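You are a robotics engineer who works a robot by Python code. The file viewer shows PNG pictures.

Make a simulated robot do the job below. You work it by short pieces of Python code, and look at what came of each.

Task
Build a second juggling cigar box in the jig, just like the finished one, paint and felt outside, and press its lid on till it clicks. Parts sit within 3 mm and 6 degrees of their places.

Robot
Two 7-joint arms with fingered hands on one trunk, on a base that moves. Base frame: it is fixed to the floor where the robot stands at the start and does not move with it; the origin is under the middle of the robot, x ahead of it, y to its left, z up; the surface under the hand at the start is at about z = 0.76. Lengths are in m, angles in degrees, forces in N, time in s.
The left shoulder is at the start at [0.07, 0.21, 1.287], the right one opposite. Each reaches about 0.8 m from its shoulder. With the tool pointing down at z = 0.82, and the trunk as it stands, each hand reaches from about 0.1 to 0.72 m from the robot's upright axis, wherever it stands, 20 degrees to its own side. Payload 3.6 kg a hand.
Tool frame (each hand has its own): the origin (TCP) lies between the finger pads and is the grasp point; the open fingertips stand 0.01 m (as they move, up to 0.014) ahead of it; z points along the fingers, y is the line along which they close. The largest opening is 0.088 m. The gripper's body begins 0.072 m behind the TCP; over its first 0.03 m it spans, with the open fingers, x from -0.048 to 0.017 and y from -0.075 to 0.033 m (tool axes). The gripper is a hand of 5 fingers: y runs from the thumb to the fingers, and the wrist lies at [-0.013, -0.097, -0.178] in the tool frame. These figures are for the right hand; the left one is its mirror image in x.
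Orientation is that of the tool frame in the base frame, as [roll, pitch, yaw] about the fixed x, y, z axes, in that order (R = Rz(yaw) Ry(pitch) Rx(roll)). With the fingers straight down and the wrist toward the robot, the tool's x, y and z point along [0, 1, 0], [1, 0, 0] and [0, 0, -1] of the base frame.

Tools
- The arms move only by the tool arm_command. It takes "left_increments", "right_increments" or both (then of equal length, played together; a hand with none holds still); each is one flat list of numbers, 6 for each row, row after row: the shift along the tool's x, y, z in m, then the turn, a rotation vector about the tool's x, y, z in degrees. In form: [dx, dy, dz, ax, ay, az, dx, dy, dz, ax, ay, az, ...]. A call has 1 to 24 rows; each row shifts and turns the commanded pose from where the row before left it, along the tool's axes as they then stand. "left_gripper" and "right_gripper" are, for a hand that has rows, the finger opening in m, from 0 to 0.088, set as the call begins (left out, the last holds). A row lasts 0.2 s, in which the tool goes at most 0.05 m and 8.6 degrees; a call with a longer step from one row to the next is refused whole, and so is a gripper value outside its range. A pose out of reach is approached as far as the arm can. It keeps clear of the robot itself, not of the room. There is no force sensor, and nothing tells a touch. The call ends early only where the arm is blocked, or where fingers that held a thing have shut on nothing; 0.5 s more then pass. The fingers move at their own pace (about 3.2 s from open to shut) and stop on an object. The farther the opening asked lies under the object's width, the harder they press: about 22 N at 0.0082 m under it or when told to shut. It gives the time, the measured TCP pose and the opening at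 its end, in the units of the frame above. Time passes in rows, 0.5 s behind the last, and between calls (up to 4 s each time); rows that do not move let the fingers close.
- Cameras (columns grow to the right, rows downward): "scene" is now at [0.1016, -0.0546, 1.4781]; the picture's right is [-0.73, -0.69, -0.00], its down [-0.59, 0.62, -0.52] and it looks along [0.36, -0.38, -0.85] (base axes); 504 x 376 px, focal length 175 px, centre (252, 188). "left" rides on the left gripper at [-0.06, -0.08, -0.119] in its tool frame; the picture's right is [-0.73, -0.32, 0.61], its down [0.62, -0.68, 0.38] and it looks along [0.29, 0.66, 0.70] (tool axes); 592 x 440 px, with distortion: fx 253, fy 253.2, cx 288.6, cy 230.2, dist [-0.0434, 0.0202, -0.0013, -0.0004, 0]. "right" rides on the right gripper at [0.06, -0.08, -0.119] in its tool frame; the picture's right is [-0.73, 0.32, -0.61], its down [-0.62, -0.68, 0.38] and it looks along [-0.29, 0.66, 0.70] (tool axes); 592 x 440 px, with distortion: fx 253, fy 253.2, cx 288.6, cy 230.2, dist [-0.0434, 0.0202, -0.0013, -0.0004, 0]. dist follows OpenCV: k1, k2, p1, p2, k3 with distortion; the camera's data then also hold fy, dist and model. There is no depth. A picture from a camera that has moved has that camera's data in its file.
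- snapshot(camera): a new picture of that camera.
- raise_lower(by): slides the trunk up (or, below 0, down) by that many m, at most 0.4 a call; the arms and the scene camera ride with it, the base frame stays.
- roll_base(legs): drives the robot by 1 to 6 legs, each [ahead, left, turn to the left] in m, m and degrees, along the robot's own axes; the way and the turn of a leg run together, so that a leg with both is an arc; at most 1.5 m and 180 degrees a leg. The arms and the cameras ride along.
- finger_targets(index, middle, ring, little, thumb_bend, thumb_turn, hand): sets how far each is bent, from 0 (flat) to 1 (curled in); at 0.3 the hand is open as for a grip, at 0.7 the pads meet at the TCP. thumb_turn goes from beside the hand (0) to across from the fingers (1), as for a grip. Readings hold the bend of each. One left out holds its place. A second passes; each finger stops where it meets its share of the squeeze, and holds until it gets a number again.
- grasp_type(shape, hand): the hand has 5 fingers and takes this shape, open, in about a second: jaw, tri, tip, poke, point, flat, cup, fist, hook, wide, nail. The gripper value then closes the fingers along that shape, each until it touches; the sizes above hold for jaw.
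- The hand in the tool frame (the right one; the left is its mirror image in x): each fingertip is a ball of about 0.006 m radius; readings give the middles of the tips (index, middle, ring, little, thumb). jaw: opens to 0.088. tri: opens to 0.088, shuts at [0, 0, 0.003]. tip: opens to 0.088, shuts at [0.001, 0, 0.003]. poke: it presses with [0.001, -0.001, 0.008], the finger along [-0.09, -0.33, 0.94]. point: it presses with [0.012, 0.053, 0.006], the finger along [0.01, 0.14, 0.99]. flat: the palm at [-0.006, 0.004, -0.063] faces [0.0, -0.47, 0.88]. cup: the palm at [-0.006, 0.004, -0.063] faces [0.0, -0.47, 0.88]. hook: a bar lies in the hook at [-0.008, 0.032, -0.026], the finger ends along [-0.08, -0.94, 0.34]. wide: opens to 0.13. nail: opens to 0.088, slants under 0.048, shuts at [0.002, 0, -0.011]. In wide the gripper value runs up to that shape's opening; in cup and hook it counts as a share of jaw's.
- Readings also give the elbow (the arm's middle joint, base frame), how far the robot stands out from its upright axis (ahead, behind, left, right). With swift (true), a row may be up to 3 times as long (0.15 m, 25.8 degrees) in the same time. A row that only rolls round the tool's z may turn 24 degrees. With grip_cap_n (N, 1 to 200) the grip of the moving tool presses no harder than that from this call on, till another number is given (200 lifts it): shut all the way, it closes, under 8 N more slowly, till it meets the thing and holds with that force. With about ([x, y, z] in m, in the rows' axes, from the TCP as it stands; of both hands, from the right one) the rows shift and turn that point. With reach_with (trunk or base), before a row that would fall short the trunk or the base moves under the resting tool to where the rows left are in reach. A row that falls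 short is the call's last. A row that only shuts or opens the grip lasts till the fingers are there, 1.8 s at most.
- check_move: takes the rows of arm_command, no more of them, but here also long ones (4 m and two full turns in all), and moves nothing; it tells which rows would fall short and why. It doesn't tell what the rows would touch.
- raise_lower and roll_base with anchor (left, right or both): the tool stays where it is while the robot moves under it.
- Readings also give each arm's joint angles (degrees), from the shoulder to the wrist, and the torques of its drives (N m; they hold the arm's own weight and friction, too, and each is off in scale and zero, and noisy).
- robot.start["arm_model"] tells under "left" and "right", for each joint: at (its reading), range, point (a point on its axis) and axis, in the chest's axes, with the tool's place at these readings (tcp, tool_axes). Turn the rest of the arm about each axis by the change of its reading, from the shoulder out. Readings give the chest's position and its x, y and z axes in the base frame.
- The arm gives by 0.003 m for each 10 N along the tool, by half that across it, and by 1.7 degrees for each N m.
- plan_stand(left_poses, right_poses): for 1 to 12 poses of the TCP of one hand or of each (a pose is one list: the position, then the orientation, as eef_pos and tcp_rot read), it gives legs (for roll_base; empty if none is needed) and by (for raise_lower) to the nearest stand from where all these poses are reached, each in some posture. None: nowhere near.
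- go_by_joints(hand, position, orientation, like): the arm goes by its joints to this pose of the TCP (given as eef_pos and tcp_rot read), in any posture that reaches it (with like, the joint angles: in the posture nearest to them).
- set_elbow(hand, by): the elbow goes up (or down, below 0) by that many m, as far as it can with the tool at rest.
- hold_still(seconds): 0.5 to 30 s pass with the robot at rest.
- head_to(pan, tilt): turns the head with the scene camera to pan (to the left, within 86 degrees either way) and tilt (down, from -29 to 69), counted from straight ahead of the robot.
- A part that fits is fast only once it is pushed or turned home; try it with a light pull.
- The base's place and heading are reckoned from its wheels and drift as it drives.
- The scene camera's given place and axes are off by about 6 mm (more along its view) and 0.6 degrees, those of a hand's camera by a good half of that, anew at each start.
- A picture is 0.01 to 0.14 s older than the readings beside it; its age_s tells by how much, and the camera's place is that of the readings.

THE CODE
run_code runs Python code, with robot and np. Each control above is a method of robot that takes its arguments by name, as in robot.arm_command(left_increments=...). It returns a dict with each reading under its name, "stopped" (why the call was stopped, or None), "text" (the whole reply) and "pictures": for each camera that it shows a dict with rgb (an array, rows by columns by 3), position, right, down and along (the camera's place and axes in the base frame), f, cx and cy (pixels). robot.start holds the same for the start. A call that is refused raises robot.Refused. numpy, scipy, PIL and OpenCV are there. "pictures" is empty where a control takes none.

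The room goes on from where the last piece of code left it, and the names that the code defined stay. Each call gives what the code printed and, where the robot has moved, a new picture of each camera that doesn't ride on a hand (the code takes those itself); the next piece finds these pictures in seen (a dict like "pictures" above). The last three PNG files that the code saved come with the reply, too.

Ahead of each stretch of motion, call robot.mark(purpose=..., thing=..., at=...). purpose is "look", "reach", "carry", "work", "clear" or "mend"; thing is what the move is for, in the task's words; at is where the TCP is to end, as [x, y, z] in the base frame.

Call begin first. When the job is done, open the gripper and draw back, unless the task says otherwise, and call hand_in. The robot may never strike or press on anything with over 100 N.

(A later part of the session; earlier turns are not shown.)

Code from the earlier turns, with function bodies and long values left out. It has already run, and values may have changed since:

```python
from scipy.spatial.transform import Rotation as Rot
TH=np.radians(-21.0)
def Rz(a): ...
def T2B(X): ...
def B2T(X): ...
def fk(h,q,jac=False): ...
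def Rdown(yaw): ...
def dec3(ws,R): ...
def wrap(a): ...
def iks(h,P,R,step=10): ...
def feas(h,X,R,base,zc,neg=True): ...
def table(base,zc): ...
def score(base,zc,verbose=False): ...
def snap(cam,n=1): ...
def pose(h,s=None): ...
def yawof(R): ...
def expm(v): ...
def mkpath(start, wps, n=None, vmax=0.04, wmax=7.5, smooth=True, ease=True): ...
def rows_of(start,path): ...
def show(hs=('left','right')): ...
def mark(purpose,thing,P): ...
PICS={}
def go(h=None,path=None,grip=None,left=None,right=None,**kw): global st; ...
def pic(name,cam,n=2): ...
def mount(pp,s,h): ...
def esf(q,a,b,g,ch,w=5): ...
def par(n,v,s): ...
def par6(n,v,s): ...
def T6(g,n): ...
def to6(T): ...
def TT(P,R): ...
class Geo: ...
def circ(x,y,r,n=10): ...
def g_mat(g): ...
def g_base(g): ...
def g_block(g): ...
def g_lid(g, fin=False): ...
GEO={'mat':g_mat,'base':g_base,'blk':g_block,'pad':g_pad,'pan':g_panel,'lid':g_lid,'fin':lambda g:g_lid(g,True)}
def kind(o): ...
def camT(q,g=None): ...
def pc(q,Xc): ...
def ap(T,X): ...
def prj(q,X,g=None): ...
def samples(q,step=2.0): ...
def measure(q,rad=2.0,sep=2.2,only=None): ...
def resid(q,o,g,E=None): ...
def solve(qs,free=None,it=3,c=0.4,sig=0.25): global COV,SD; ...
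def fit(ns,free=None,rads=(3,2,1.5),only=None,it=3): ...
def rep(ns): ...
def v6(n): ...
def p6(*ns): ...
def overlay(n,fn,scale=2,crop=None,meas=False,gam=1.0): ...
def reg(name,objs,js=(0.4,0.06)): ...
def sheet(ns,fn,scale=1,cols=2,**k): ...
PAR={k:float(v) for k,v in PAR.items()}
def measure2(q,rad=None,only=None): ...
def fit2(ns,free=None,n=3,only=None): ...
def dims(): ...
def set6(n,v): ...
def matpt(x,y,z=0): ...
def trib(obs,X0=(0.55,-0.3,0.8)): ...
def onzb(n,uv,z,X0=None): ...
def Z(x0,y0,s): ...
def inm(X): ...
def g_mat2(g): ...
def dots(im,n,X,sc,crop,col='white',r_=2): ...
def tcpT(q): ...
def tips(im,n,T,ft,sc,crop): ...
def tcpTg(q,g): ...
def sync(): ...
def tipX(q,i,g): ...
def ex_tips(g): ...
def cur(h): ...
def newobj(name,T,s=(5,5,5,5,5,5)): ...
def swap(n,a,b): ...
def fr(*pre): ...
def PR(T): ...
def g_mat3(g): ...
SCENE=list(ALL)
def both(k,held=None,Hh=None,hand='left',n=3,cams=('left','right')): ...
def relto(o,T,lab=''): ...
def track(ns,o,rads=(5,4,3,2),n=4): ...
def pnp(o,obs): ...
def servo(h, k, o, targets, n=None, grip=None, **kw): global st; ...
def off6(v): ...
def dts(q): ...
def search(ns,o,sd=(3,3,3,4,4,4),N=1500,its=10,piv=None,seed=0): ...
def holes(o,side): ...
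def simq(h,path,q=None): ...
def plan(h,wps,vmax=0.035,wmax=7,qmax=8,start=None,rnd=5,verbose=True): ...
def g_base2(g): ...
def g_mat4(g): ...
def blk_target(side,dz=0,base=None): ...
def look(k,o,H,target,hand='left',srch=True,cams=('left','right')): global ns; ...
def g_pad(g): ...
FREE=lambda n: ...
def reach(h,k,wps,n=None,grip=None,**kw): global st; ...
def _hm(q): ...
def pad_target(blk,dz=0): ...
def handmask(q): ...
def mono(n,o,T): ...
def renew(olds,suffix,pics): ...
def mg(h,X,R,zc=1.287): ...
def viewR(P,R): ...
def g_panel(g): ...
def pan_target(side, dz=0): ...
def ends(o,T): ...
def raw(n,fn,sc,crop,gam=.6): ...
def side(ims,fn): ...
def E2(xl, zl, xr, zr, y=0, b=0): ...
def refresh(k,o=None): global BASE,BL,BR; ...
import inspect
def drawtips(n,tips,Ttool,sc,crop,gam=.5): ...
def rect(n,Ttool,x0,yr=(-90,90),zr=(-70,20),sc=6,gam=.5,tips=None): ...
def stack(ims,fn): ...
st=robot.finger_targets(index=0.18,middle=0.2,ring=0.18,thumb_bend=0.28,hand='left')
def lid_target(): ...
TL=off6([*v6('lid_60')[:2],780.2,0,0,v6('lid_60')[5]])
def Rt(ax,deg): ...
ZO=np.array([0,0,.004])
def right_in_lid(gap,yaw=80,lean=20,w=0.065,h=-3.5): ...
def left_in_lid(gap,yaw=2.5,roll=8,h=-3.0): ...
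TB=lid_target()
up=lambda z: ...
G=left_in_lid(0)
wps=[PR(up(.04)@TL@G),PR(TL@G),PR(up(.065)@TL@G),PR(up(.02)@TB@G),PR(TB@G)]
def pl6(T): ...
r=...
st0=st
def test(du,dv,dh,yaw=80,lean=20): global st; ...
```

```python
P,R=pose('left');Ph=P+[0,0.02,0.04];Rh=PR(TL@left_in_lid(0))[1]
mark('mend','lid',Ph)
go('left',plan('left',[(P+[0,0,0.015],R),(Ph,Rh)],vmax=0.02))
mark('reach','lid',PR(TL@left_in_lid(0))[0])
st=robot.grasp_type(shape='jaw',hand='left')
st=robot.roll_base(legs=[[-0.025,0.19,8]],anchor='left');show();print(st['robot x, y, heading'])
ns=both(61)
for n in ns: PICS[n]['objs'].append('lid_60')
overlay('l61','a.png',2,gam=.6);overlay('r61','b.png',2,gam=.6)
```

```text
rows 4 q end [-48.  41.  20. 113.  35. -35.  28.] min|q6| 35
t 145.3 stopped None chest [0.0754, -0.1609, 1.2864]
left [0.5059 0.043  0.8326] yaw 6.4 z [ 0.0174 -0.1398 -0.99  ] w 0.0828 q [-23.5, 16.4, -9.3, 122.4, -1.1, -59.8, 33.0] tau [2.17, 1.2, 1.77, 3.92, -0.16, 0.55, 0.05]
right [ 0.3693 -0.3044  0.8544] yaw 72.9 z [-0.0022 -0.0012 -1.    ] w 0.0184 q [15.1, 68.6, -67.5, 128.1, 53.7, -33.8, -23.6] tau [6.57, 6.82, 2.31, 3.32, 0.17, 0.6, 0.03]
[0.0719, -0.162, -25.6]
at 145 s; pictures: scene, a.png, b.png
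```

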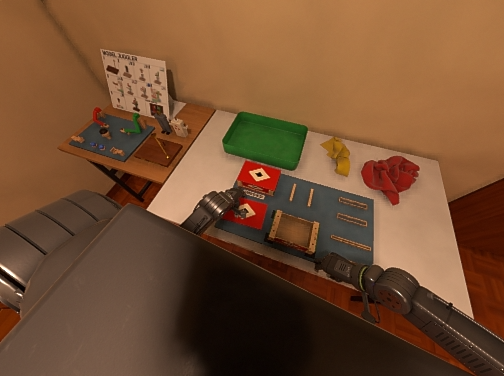

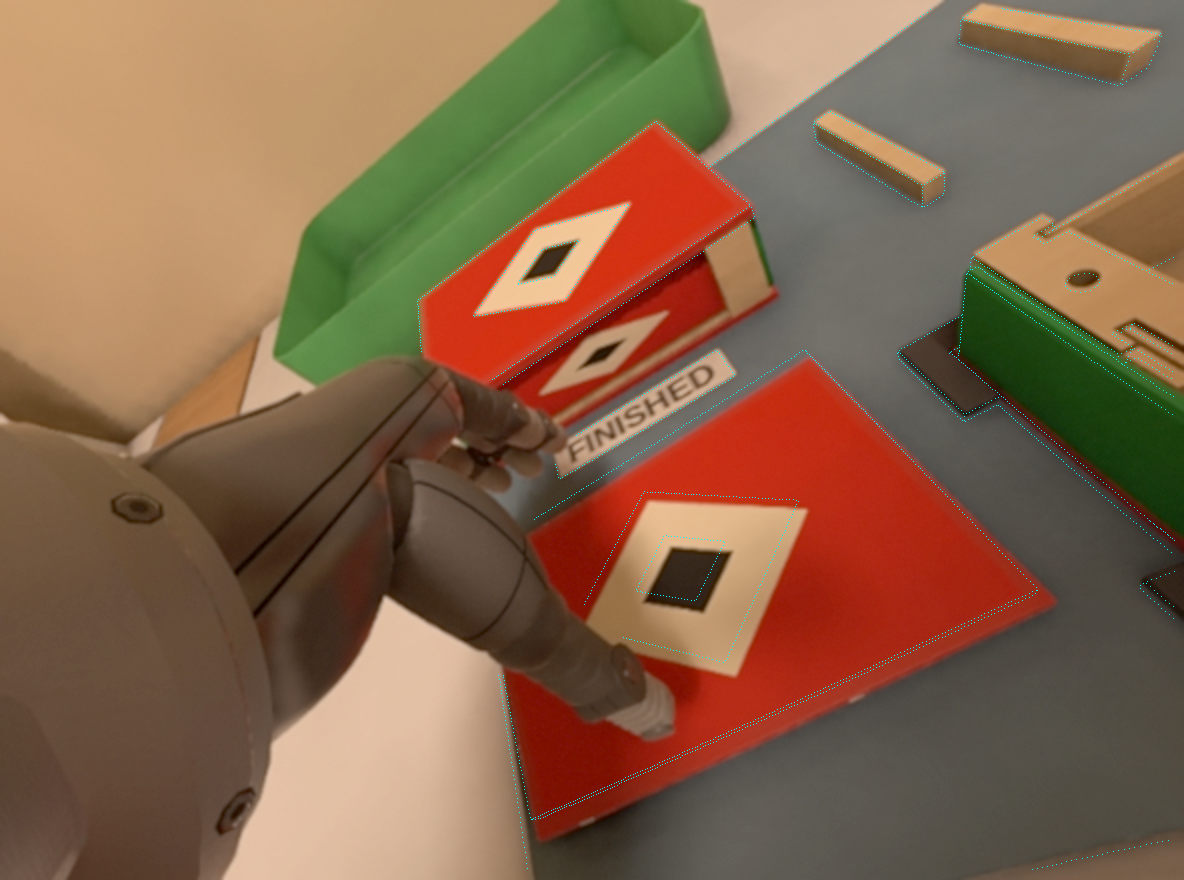

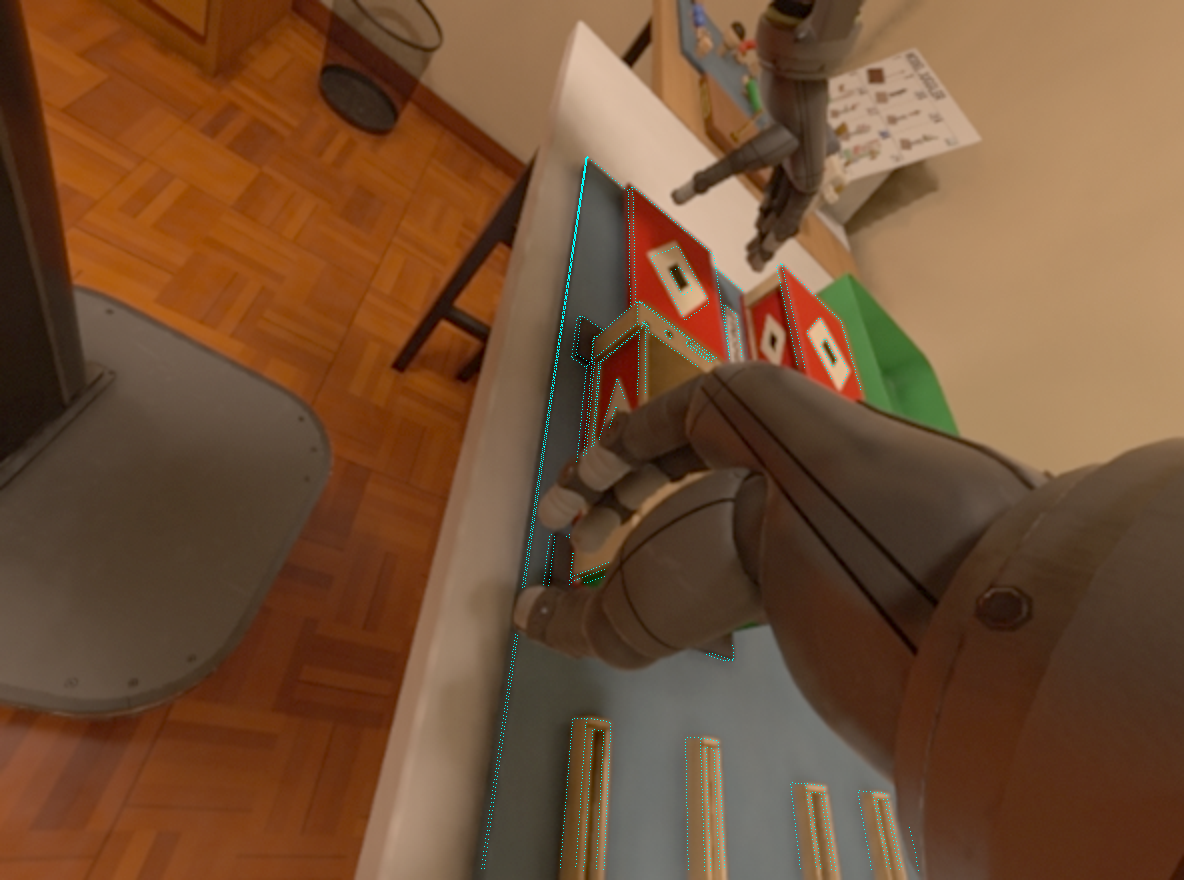

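```python
par6('odo',[0]*6,[5,5,.3,0.02,0.02,1])
for n in ns: PICS[n]['old']=True
fit(ns,fr('odo'),rads=(5,4,3,2),only=SCENE)
newobj('lid_61',TL,(5,5,.3,0.1,0.1,5))
for n in ns: swap(n,'lid_60','lid_61')
search(ns,'lid_61',sd=(4,4,.2,.1,.1,3))
fit(ns,fr('lid_61'),rads=(3,2),only=['lid_61'])
fit2(ns,fr('odo','lid_61',*['J'+n for n in ns]),4);rep(ns);p6('odo');p6('lid_61');[p6('J'+n) for n in ns]
before=[camT(PICS[n]) for n in ns]
O=T6(PAR.get,'odo');dth=np.radians(v6('odo')[5]);OFF=O[:3,3]*[1,1,0];TH0=TH;TH=TH0-dth
def B2T(p): return (Rz(TH).T@np.asarray(p,float).T).T+OFF
def T2B(p): return (Rz(TH)@(np.asarray(p,float)-OFF).T).T
for n in ns: PICS[n].pop('old')
print([to6(np.linalg.inv(b)@camT(PICS[n])) for b,n in zip(before,ns)])
fit2(ns,fr('lid_61',*['J'+n for n in ns]),2);p6('lid_61')
overlay('l61','a.png',2,gam=.6)
```

```text
search [-6.5  0.4  0.   0.  -0.   0.8] cost 0.45
l61 mat:499/0.19 base2_53:46/1.59 fin:378/0.20 blkL_53:112/0.09 lid_61:606/0.26
r61 mat:108/0.34 base2_53:39/0.42 fin:128/0.28 blkR_53:13/0.14 blkL_53:71/0.10 lid_61:153/0.16
     odo [-1.01  0.1  -0.03 -0.   -0.    0.  ] +- [0.61 0.69 0.26 0.02 0.02 0.06]
  lid_61 [503.03  24.44 780.19  -0.14   0.01   3.96] +- [0.07 0.06 0.09 0.07 0.07 0.08]
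    Jl61 [-0.92  0.72  0.32  0.07  0.04  0.03] +- [0.46 0.48 0.41 0.03 0.04 0.04]
    Jr61 [-0.08  1.06 -0.55  0.02 -0.01 -0.02] +- [0.46 0.5  0.44 0.05 0.04 0.05]
[array([-0.0047, -0.0313, -0.0112, -0.0008, -0.0001,  0.0008]), array([ 0.0261,  0.0102, -0.0151,  0.0008, -0.0005,  0.001 ])]
  lid_61 [503.03  24.44 780.19  -0.14   0.01   3.96] +- [0.07 0.06 0.09 0.07 0.07 0.08]
at 145 s; pictures: a.png
```

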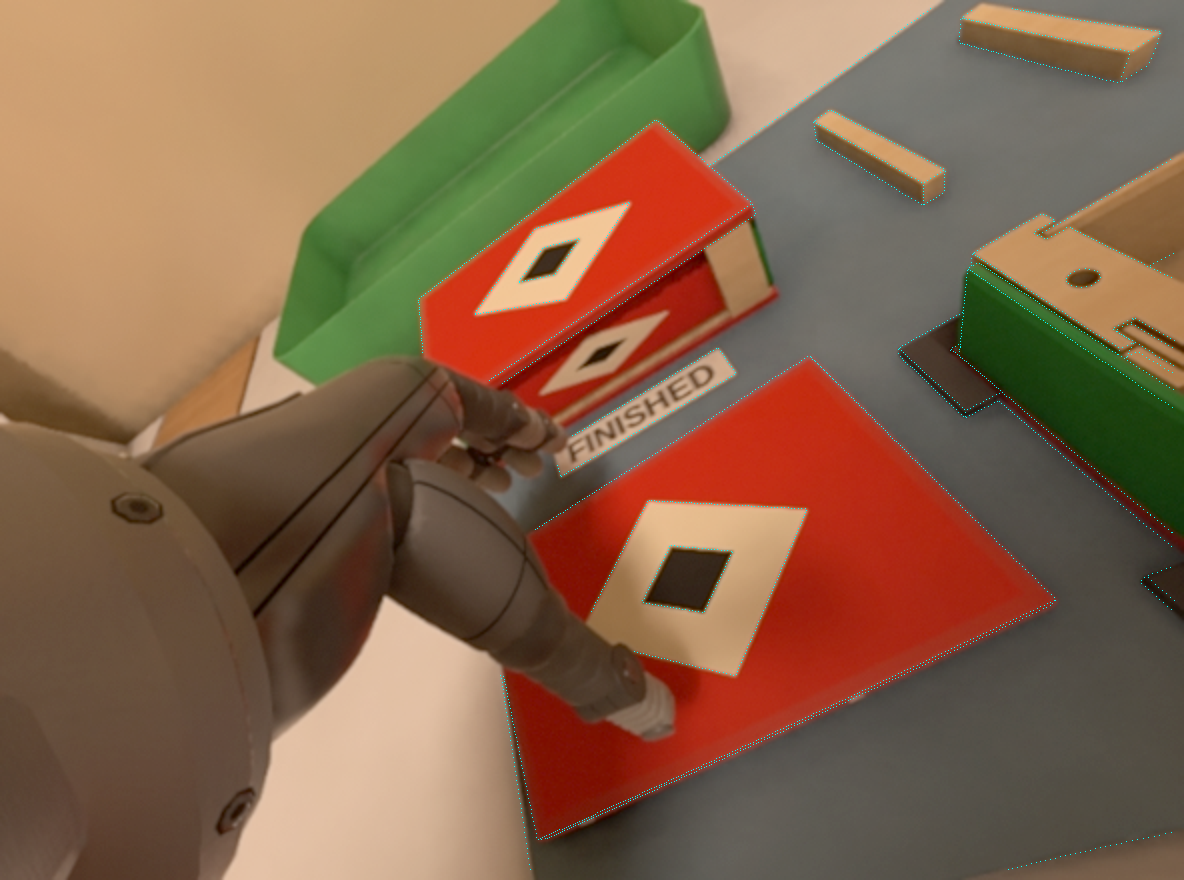

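```python
TL=off6([*v6('lid_61')[:2],780.2,0,0,v6('lid_61')[5]])
def padto(p,n):
    # resample a path to n rows
    return p+[p[-1]]*(n-len(p))
GR_=right_in_lid(4.5,77,20);GL_=left_in_lid(5)
PRh,RRh=PR(TL@GR_)
pr=plan('right',[(np.array([0.46,-0.14,0.872]),RRh),(PRh+[0,0.004,0.068],RRh),(PRh+[0,0,0.016],RRh)],vmax=0.028,rnd=4)
PLh,RLh=PR(TL@GL_)
for vm in np.arange(0.03,0.005,-0.0005):
    pl=plan('left',[(PLh+[0,0.003,0.042],RLh),(PLh+[0,0,0.016],RLh)],vmax=vm,verbose=False,rnd=4)
    if len(pl)>=len(pr): break
print(len(pl),len(pr))
thumb=np.array([0,-0.039,0.006])
for (P,R),(P2,R2) in zip(pr,pl): print(P,np.round((P+R@thumb)*1000),P2)
print(robot.check_move(left_increments=rows_of(pose('left'),pl+[PR(TL@GL_),PR(up(.065)@TL@GL_),PR(TB@GL_)]),right_increments=rows_of(pose('right'),pr+[PR(TL@GR_),PR(up(.065)@TL@GR_),PR(TB@GR_)]))['text'])
drawtips('r61',np.array(st['right_fingertips'])+ZO,tcpT(PICS['r61']),5,(230,190,380,350)).save('b.png')
```

```text
rows 14 q end [ 31.  17. -72.  81.  80. -31. -54.] min|q6| 31
14 14
[ 0.3756 -0.2912  0.8558] [ 365. -328.  849.] [0.5043 0.049  0.8321]
[ 0.3887 -0.2678  0.8583] [ 378. -305.  849.] [0.5033 0.0579 0.8314]
[ 0.4018 -0.2443  0.8608] [ 392. -281.  850.] [0.5027 0.0639 0.8309]
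[ 0.4148 -0.2209  0.8633] [ 406. -257.  851.] [0.5018 0.0728 0.8301]
[ 0.4279 -0.1975  0.8658] [ 420. -233.  851.] [0.5008 0.0817 0.8294]
[ 0.441  -0.174   0.8684] [ 434. -209.  852.] [0.5002 0.0876 0.8289]
[ 0.4555 -0.1479  0.8709] [ 450. -182.  853.] [0.4993 0.0965 0.8281]
[ 0.4683 -0.1243  0.8707] [ 463. -158.  852.] [0.4984 0.1054 0.8273]
[ 0.4809 -0.1005  0.8688] [ 475. -135.  850.] [0.4975 0.1138 0.8261]
[ 0.4935 -0.0767  0.867 ] [ 488. -111.  848.] [0.4967 0.1209 0.8239]
[ 0.5059 -0.0532  0.8648] [500. -87. 846.] [0.4961 0.1265 0.8177]
[ 0.5149 -0.0374  0.8498] [509. -72. 831.] [0.4959 0.1276 0.8105]
[ 0.5153 -0.0386  0.8236] [510. -73. 805.] [0.4958 0.1272 0.8022]
[ 0.5153 -0.0396  0.8117] [510. -74. 793.] [0.4958 0.127  0.7993]
every row is in reach
left fingertips at the last pose, as now bent (base frame): [[0.467, -0.273, 0.823], [0.471, -0.26, 0.82], [0.476, -0.247, 0.821], [0.478, -0.231, 0.835], [0.373, -0.237, 0.823]]
right fingertips at the last pose, as now bent (base frame): [[0.374, -0.394, 0.84], [0.386, -0.402, 0.841], [0.377, -0.441, 0.88], [0.383, -0.449, 0.885], [0.363, -0.424, 0.83]]
at 145 s; pictures: scene, b.png
```

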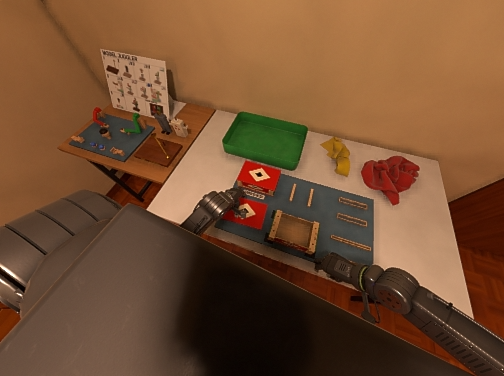

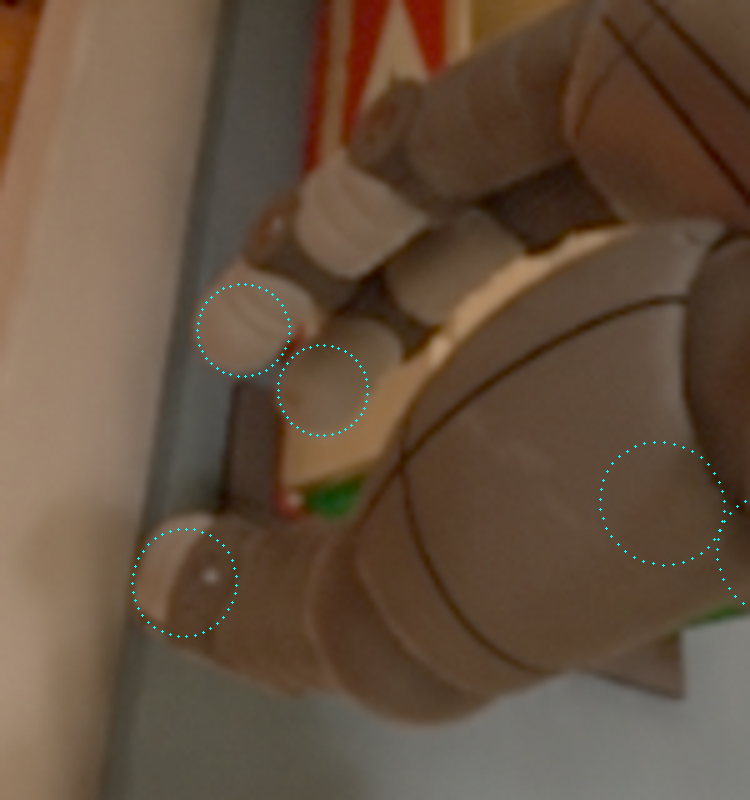

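```python
mark('reach','lid',PRh)
go(left=pl,right=pr,left_gripper=0.06,right_gripper=0.065);show()
def tipsin(k,o):
    for h in('left','right'):
        q=PICS[h[0]+str(k)];t=np.array(q['st'][h+'_fingertips'])
        print(h,'tool',np.round(t[[0,1,4]]*1000,1).tolist(),'\n   in lid',np.round(ap(np.linalg.inv(T6(PAR.get,o))@tcpT(q),t+ZO)[[0,1,2,4]]*1000,1).tolist())
ns=both(62,'lid_62',np.eye(4));par6('lid_62',to6(TL),(1,1,.3,.1,.1,1))
track(ns,'lid_62',rads=(3,2));p6('lid_62');[p6('J'+n) for n in ns];tipsin(62,'lid_62')
overlay('l62','a.png',2,gam=.6);overlay('r62','b.png',2,gam=.6)
```

```text
t 148.7 stopped None chest [0.0757, -0.1591, 1.2867]
left [0.4962 0.1283 0.7979] yaw 6.4 z [ 0.0176 -0.1415 -0.9898] w 0.0615 q [-29.0, 25.9, -0.8, 115.2, 12.0, -46.9, 29.7] tau [1.76, 3.77, 3.59, 3.45, -0.13, 0.69, 0.07]
right [ 0.5146 -0.0383  0.8112] yaw 80.9 z [ 0.056   0.3391 -0.9391] w 0.0672 q [30.4, 16.7, -72.2, 80.8, 78.2, -30.6, -53.4] tau [11.94, -1.34, 2.57, 3.96, 0.27, 0.62, 0.09]
l62 mat:307/0.22 fin:475/0.27 lid_62:696/0.28
r62 mat:29/0.59 fin:53/1.06 blkL_53:48/0.87 lid_62:287/0.52
  lid_62 [503.2   24.39 780.66   0.03   0.19   4.08] +- [0.12 0.08 0.11 0.05 0.07 0.06]
    Jl62 [-1.69 -0.4   1.27 -0.1   0.12  0.06] +- [0.15 0.16 0.18 0.04 0.04 0.03]
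    Jr62 [-0.19  0.03  0.29 -0.14 -0.3  -0.33] +- [0.14 0.13 0.11 0.05 0.05 0.04]
left tool [[-4.2, 34.5, 4.1], [9.2, 36.1, 3.2], [0.4, -36.6, 3.4]] 
   in lid [[36.1, 99.8, 10.5], [37.1, 113.3, 9.5], [38.1, 127.1, 11.4], [-35.2, 101.7, 10.4]]
right tool [[7.9, 40.2, 2.8], [-7.0, 38.3, 3.7], [-0.5, -39.1, 2.9]] 
   in lid [[8.1, -19.9, 38.1], [22.3, -24.7, 36.7], [22.9, -84.2, 68.7], [-0.2, -94.5, 11.4]]
at 149 s; pictures: scene, a.png, b.png
```

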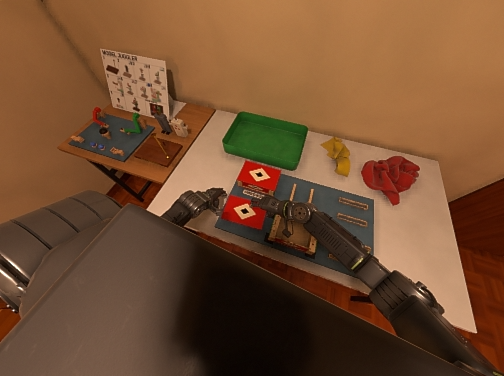

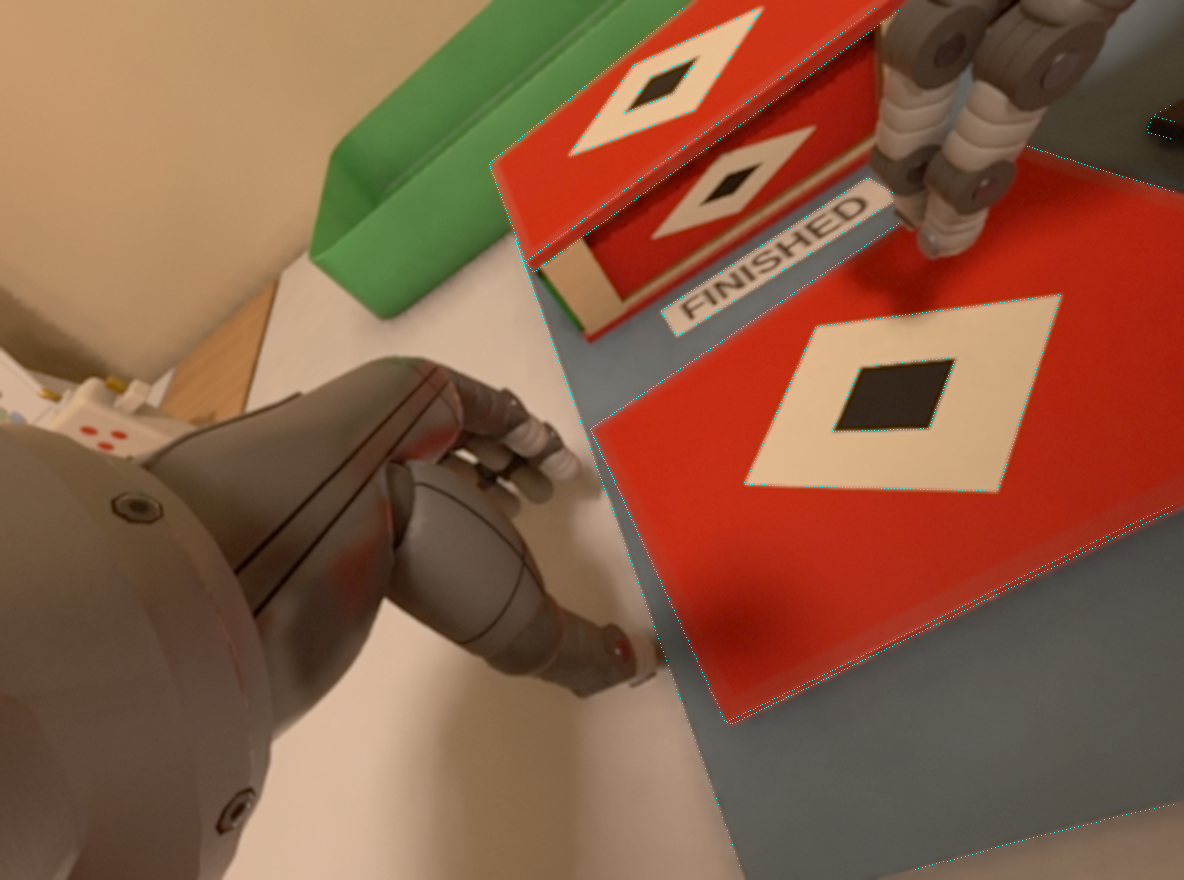

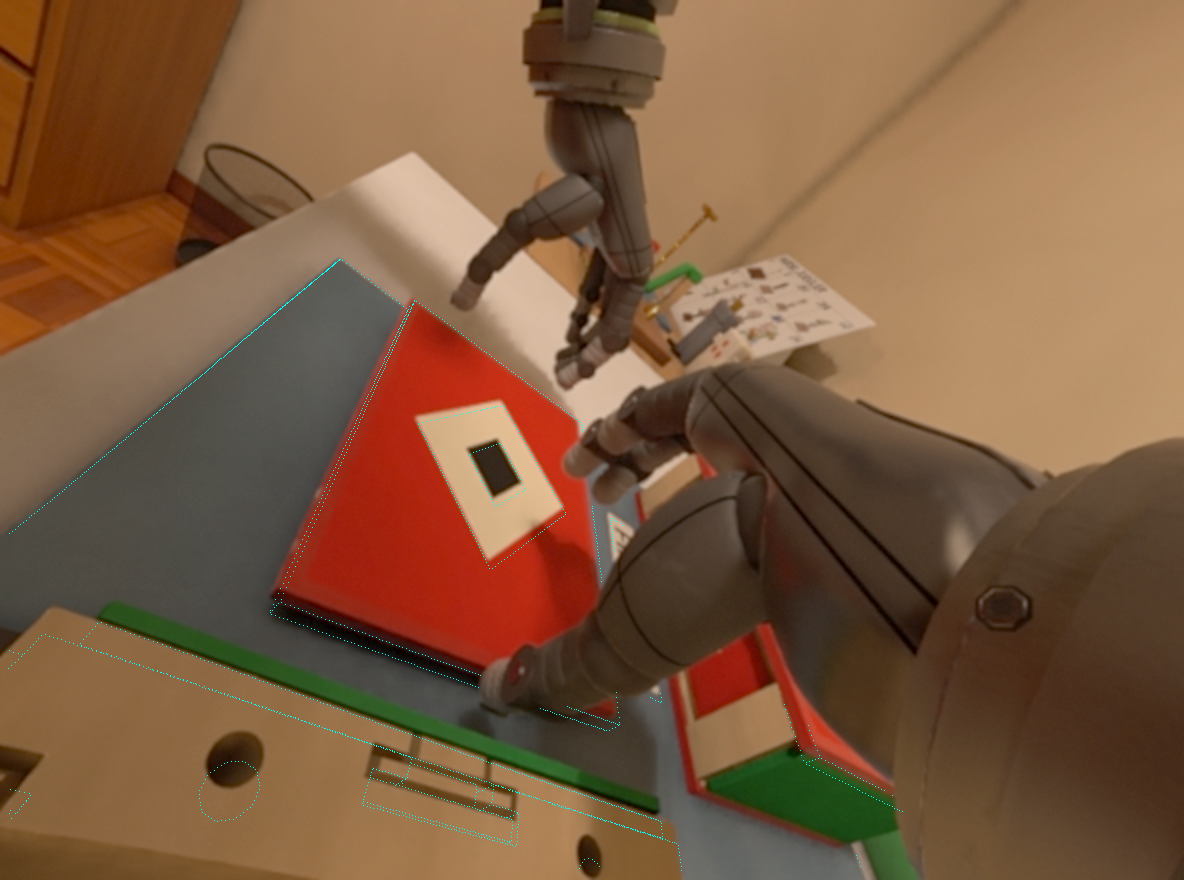

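```python
def camsearch(n,only=None,sd=(3,3,3,.4,.4,.4),N=1500,its=10,seed=0):
    q=PICS[n];rng=np.random.default_rng(seed);S_=samples(q,4);Xs=[];bs=[]
    for o,s in S_.items():
        if only and o not in only: continue
        if o in q.get('skip',[]): continue
        E=np.array(GEO[kind(o)](PAR.get).E);k=s['w']>0
        X=(E[s['ei'],0:3]+(E[s['ei'],3:6]-E[s['ei'],0:3])*s['t'][:,None])[k]/1000
        Xs.append(ap(T6(PAR.get,o),X));bs.append(np.round(np.arctan2(s['n'][k,1],s['n'][k,0])/(np.pi/12)).astype(int)%12)
    X=np.concatenate(Xs);b=np.concatenate(bs);dt=dts(q);mu=np.array(v6('J'+n));C=np.diag(np.array(sd,float)**2)
    for it in range(its):
        V=rng.multivariate_normal(mu,C,N//3);V[0]=mu;cost=[];cap=max(2.5,12-1.5*it)
        for v in V:
            set6('J'+n,v);uv=np.round(pc(q,ap(np.linalg.inv(camT(q)),X))-.5).astype(int)
            cost.append(np.minimum(dt[b,uv[:,1].clip(0,439),uv[:,0].clip(0,591)],cap).mean())
        el=V[np.argsort(cost)[:25]];C=(el-mu).T@(el-mu)/len(el)+np.diag([.003]*3+[.0003]*3);mu=el.mean(0)
    par6('J'+n,mu,(2,2,2,.3,.3,.3));print('camsearch',n,np.round(mu,2),'cost %.2f'%min(cost))
set6('lid_62',to6(TL));set6('Jr62',[0]*6);camsearch('r62');par6('Jl62',v6('Jl62'),(2,2,2,.2,.2,.2))
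track(ns,'lid_62',rads=(2,));p6('lid_62');[p6('J'+n) for n in ns];tipsin(62,'lid_62')
overlay('r62','b.png',2,gam=.6)
side([drawtips('l62',np.array(st['right_fingertips'])+ZO,tcpT(PICS['r62']),5,(420,20,560,160)),drawtips('r62',np.array(st['left_fingertips'])+ZO,tcpT(PICS['l62']),6,(210,90,340,206))],'a.png')
```

```text
camsearch r62 [-0.21  3.64 -1.57  0.08  0.14 -0.03] cost 0.42
l62 mat:308/0.18 fin:473/0.22 lid_62:694/0.27
r62 mat:35/0.46 fin:43/0.36 blkL_53:317/0.24 lid_62:475/0.26
  lid_62 [502.95  24.45 780.55  -0.03   0.11   3.98] +- [0.08 0.07 0.09 0.04 0.06 0.05]
    Jl62 [-1.83  0.04  1.19 -0.04  0.17  0.05] +- [0.15 0.17 0.17 0.04 0.04 0.03]
    Jr62 [ 0.11  3.41 -1.63 -0.02  0.03 -0.02] +- [0.06 0.05 0.03 0.03 0.02 0.03]
left tool [[-4.2, 34.5, 4.1], [9.2, 36.1, 3.2], [0.4, -36.6, 3.4]] 
   in lid [[35.9, 99.9, 10.6], [37.0, 113.4, 9.6], [37.9, 127.2, 11.5], [-35.3, 101.7, 10.5]]
right tool [[7.9, 40.2, 2.8], [-7.0, 38.3, 3.7], [-0.5, -39.1, 2.9]] 
   in lid [[10.0, -23.4, 38.2], [24.2, -28.3, 36.7], [24.6, -88.1, 68.2], [1.4, -97.9, 10.9]]
at 149 s; pictures: b.png, a.png
```

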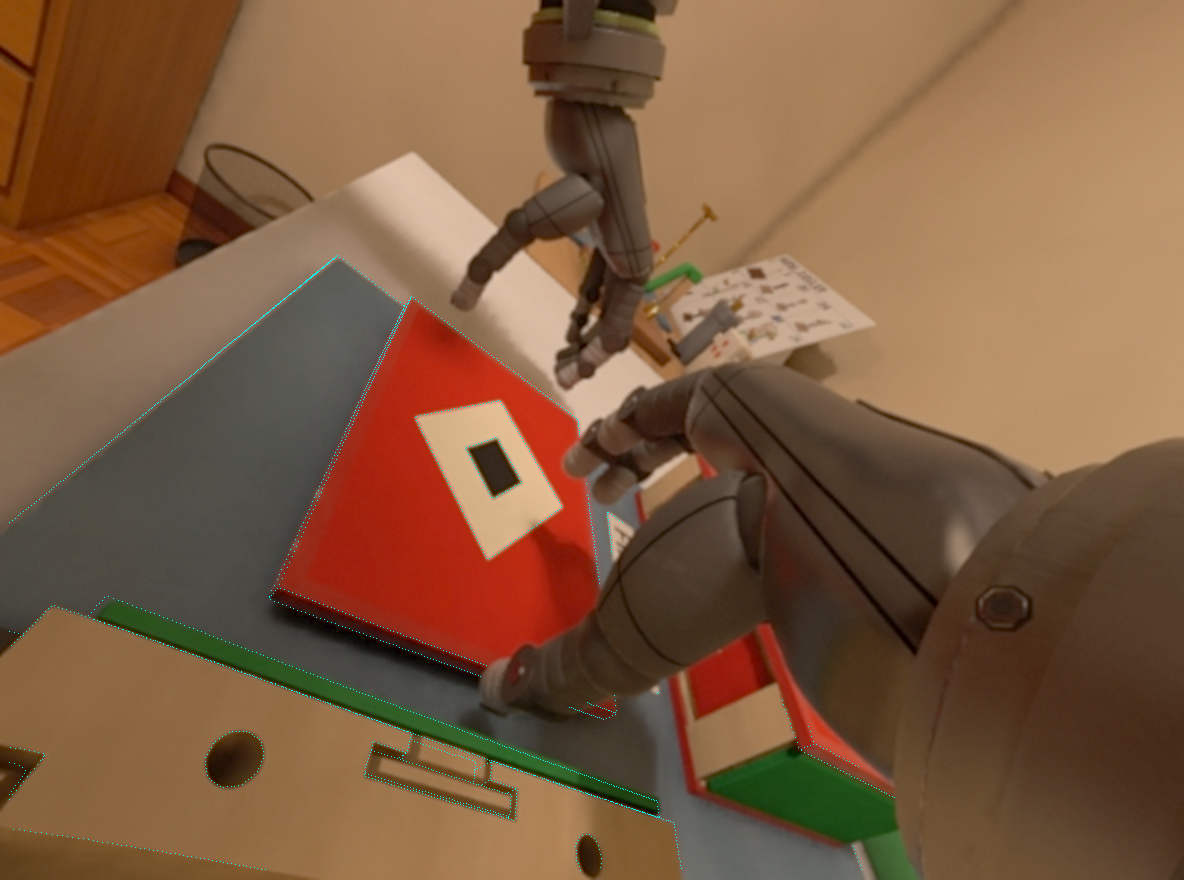

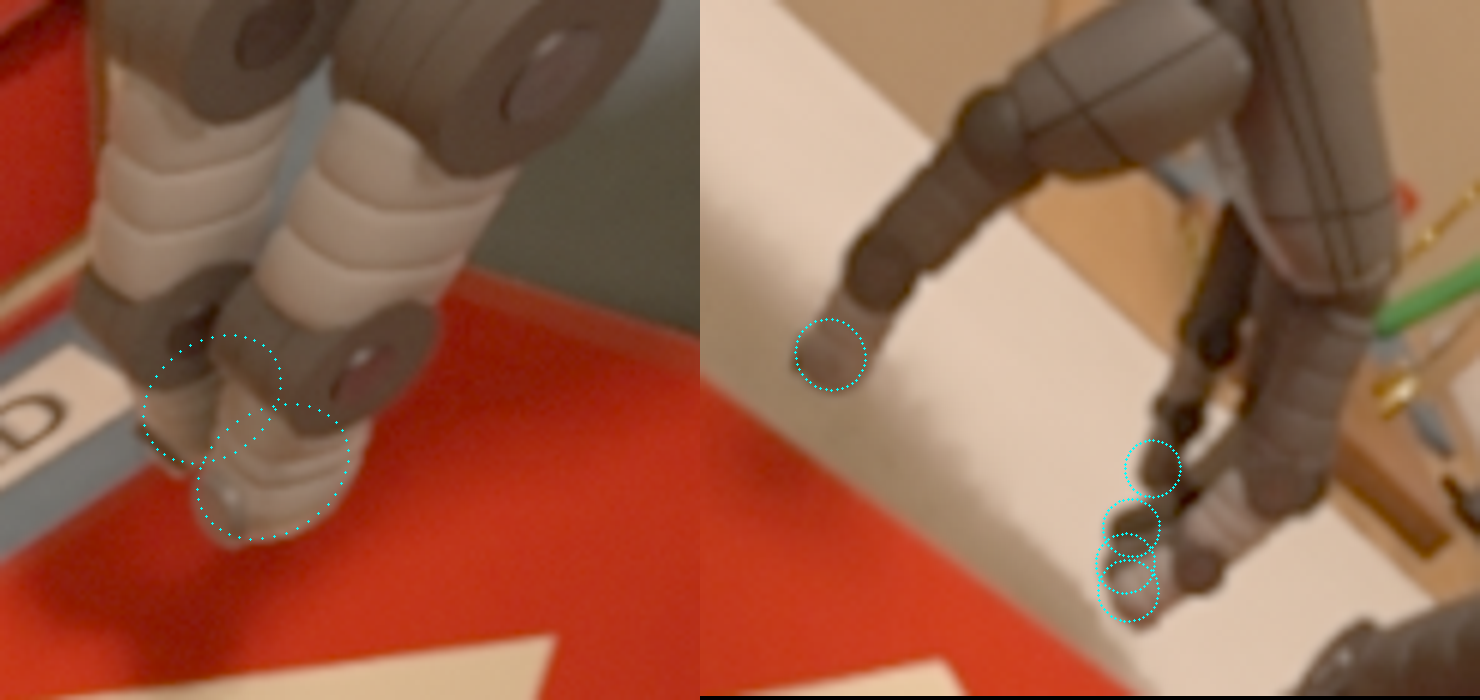

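```python
def rel2(dl,dr,Rf=None,**kw):
    # cumulative offsets (mm) for each hand, in the frame Rf
    Rf=np.eye(3) if Rf is None else Rf
    (Pl,Rl),(Pr,Rr_)=pose('left'),pose('right')
    go(left=[(Pl+Rf@np.array(d)/1000,Rl) for d in dl],right=[(Pr+Rf@np.array(d)/1000,Rr_) for d in dr],**kw);show()
def look2(k,Tguess,srch=True,prev=None):
    global ns
    o='lid_%d'%k;ns=both(k,o,np.eye(4));par6(o,to6(Tguess),(5,5,5,5,5,5))
    for n in ns: par6('J'+n,v6('J'+n[0]+str(prev or k-1)),(2,2,2,.15,.15,.15))
    if srch:
        for n in ns: camsearch(n,only=SCENE,sd=(1.5,1.5,1.5,.1,.1,.1),its=8);par6('J'+n,v6('J'+n),(2,2,2,.15,.15,.15))
        search(ns,o,sd=(2,2,2,1.5,1.5,1.5))
    track(ns,o,rads=(3,2));p6(o);[p6('J'+n) for n in ns];tipsin(k,o)
    return o
tau0={h:np.array(st[h+'_joint torques']) for h in('left','right')}
rel2([(0,-.5,-5),(0,-1.5,-11),(-.3,-3.5,-14.3),(-.3,-6,-14.3),(-.3,-8.3,-14.3),(-.3,-10.1,-14.3)],
     [(-.5,0,-5.5),(-1,0,-12),(-1.4,1.2,-15.2),(-1.4,3.6,-15.2),(-1.4,5.9,-15.2),(-1.4,7.7,-15.2)],TL[:3,:3])
o=look2(63,TL,srch=False)
overlay('l63','a.png',2,gam=.6);overlay('r63','b.png',2,gam=.6)
```

```text
t 150.5 stopped None chest [0.0756, -0.159, 1.2867]
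left [0.4958 0.1185 0.7837] yaw 6.5 z [ 0.0194 -0.1396 -0.99  ] w 0.0619 q [-28.0, 23.7, -2.3, 112.6, 9.7, -45.3, 29.5] tau [1.28, 2.52, 1.36, 3.72, 0.29, 0.85, 0.11]
right [ 0.5131 -0.0294  0.7973] yaw 80.9 z [ 0.0552  0.3342 -0.9409] w 0.0653 q [29.5, 14.5, -72.3, 76.9, 79.9, -29.7, -57.1] tau [12.09, -3.43, 2.66, 4.32, 0.52, 0.75, 0.13]
l63 mat:247/0.21 fin:436/0.25 lid_63:697/0.26
r63 mat:25/0.21 blkL_53:294/0.21 lid_63:440/0.28
  lid_63 [502.87  23.77 780.72  -0.03   0.23   3.66] +- [0.08 0.07 0.1  0.04 0.08 0.05]
    Jl63 [-1.13 -1.38  0.45  0.03  0.19  0.1 ] +- [0.14 0.15 0.16 0.04 0.04 0.03]
    Jr63 [ 0.14  3.49 -1.36 -0.08  0.12  0.11] +- [0.05 0.04 0.03 0.03 0.03 0.03]
left tool [[-3.9, 35.9, 2.2], [9.2, 36.1, 3.2], [1.9, -36.7, 3.3]] 
   in lid [[36.0, 92.4, -2.3], [35.6, 105.2, -5.1], [36.5, 119.1, -3.2], [-36.7, 94.5, -4.5]]
right tool [[7.9, 40.2, 2.8], [-7.0, 38.3, 3.7], [0.7, -42.0, 1.8]] 
   in lid [[9.1, -15.4, 22.8], [23.3, -20.2, 21.4], [24.0, -79.9, 53.0], [-0.9, -92.7, -4.3]]
at 151 s; pictures: scene, a.png, b.png
```

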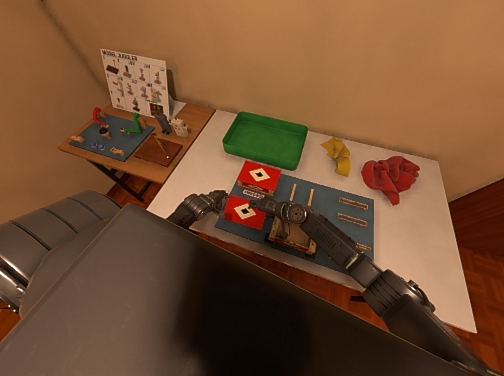

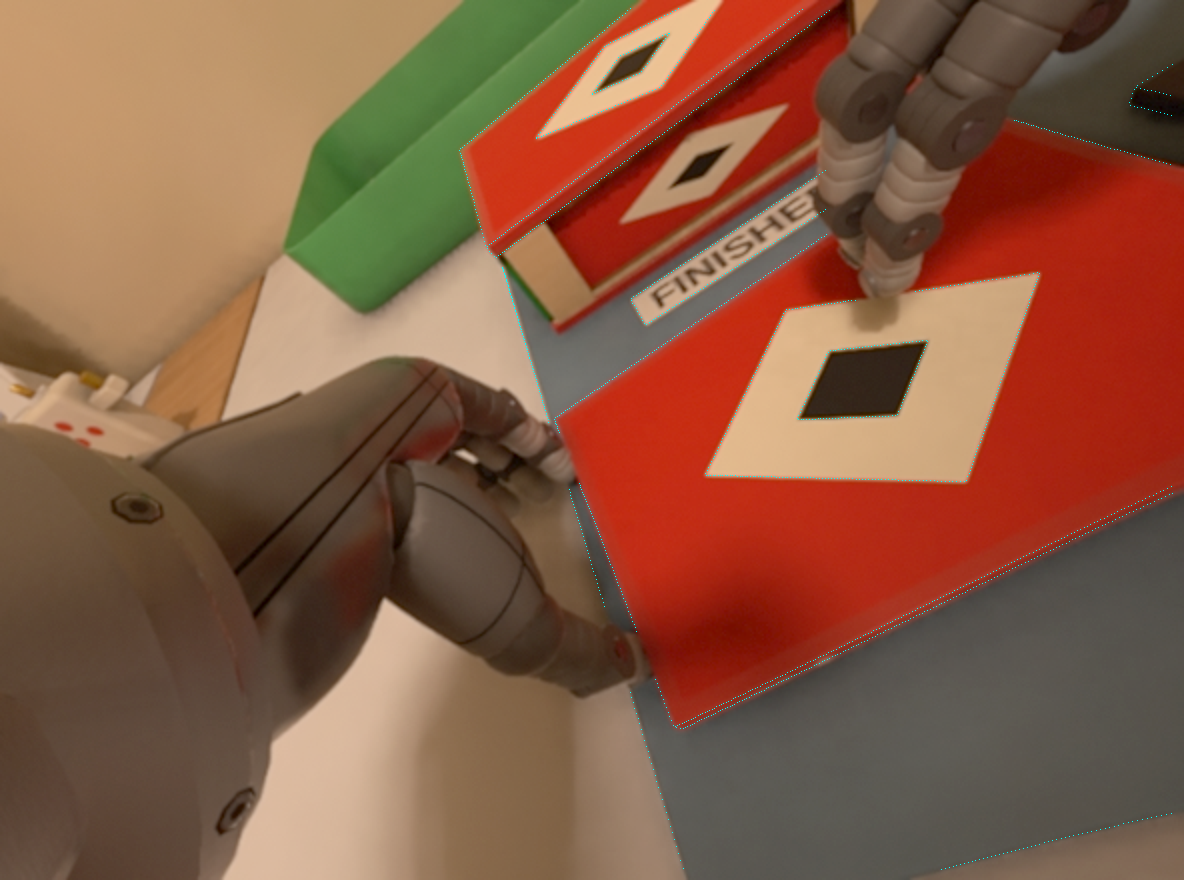

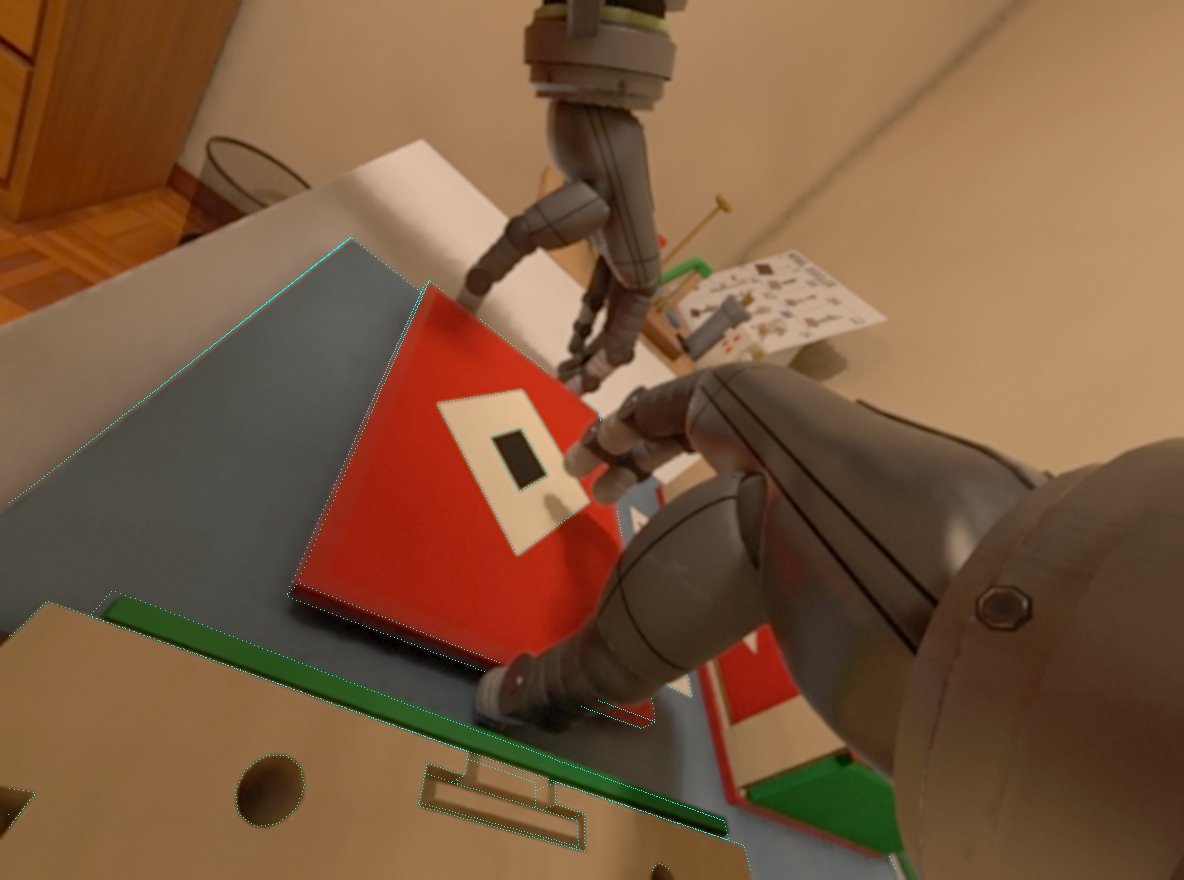

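```python
TL=T6(PAR.get,'lid_63');TB=lid_target()
mark('carry','lid',PR(TB@np.linalg.inv(TL)@tcpT(PICS['r63']))[0])
rel2([(0,-.7,0.5),(0,-1,3),(0,-1,7),(0,-1,10)],[(0,.7,0.5),(0,1,3),(0,1,7),(0,1,10)],TL[:3,:3])
o=look2(64,up(.01)@TL)
overlay('l64','a.png',2,gam=.6);overlay('r64','b.png',2,gam=.6)
```

```text
t 152.0 stopped None chest [0.0757, -0.1591, 1.2867]
left [0.4962 0.1187 0.7935] yaw 6.5 z [ 0.0192 -0.1379 -0.9903] w 0.0591 q [-28.4, 23.9, -1.8, 114.7, 9.8, -47.1, 29.8] tau [1.85, 2.65, -0.17, 4.77, 0.78, 1.09, 0.19]
right [ 0.5117 -0.0305  0.8055] yaw 81.0 z [ 0.0566  0.3323 -0.9415] w 0.0648 q [30.0, 15.3, -72.5, 79.3, 77.3, -30.2, -53.4] tau [12.79, -4.07, 2.51, 5.78, 0.73, 0.97, 0.17]
camsearch l64 [-0.81 -1.2  -0.27 -0.24  0.08  0.08] cost 0.36
camsearch r64 [ 0.05  1.82 -0.56  0.16  0.15  0.06] cost 0.34
search [-0.6 -0.9 -0.2  0.4  0.4 -0.4] cost 0.61
l64 mat:244/0.17 fin:483/0.24 lid_64:678/0.23
r64 mat:31/0.19 fin:28/0.43 blkL_53:231/0.23 lid_64:455/0.27
  lid_64 [502.61  23.15 790.21   0.3    0.71   3.27] +- [0.08 0.08 0.1  0.04 0.07 0.05]
    Jl64 [-1.06 -0.57  0.67 -0.07  0.22  0.08] +- [0.13 0.16 0.16 0.04 0.04 0.03]
    Jr64 [ 0.11  1.68 -0.48  0.11  0.1   0.05] +- [0.05 0.05 0.04 0.03 0.02 0.03]
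left tool [[-4.8, 36.0, 3.8], [9.2, 36.1, 3.2], [0.0, -37.0, 2.3]] 
   in lid [[36.0, 91.4, -3.5], [35.3, 105.3, -4.9], [36.0, 119.2, -3.0], [-37.2, 92.3, -3.6]]
right tool [[7.9, 40.2, 2.8], [-7.0, 38.3, 3.7], [-0.8, -42.1, 2.0]] 
   in lid [[8.4, -14.5, 22.3], [22.7, -19.1, 21.0], [23.5, -78.6, 53.1], [0.7, -92.4, -4.6]]
at 152 s; pictures: scene, a.png, b.png
```

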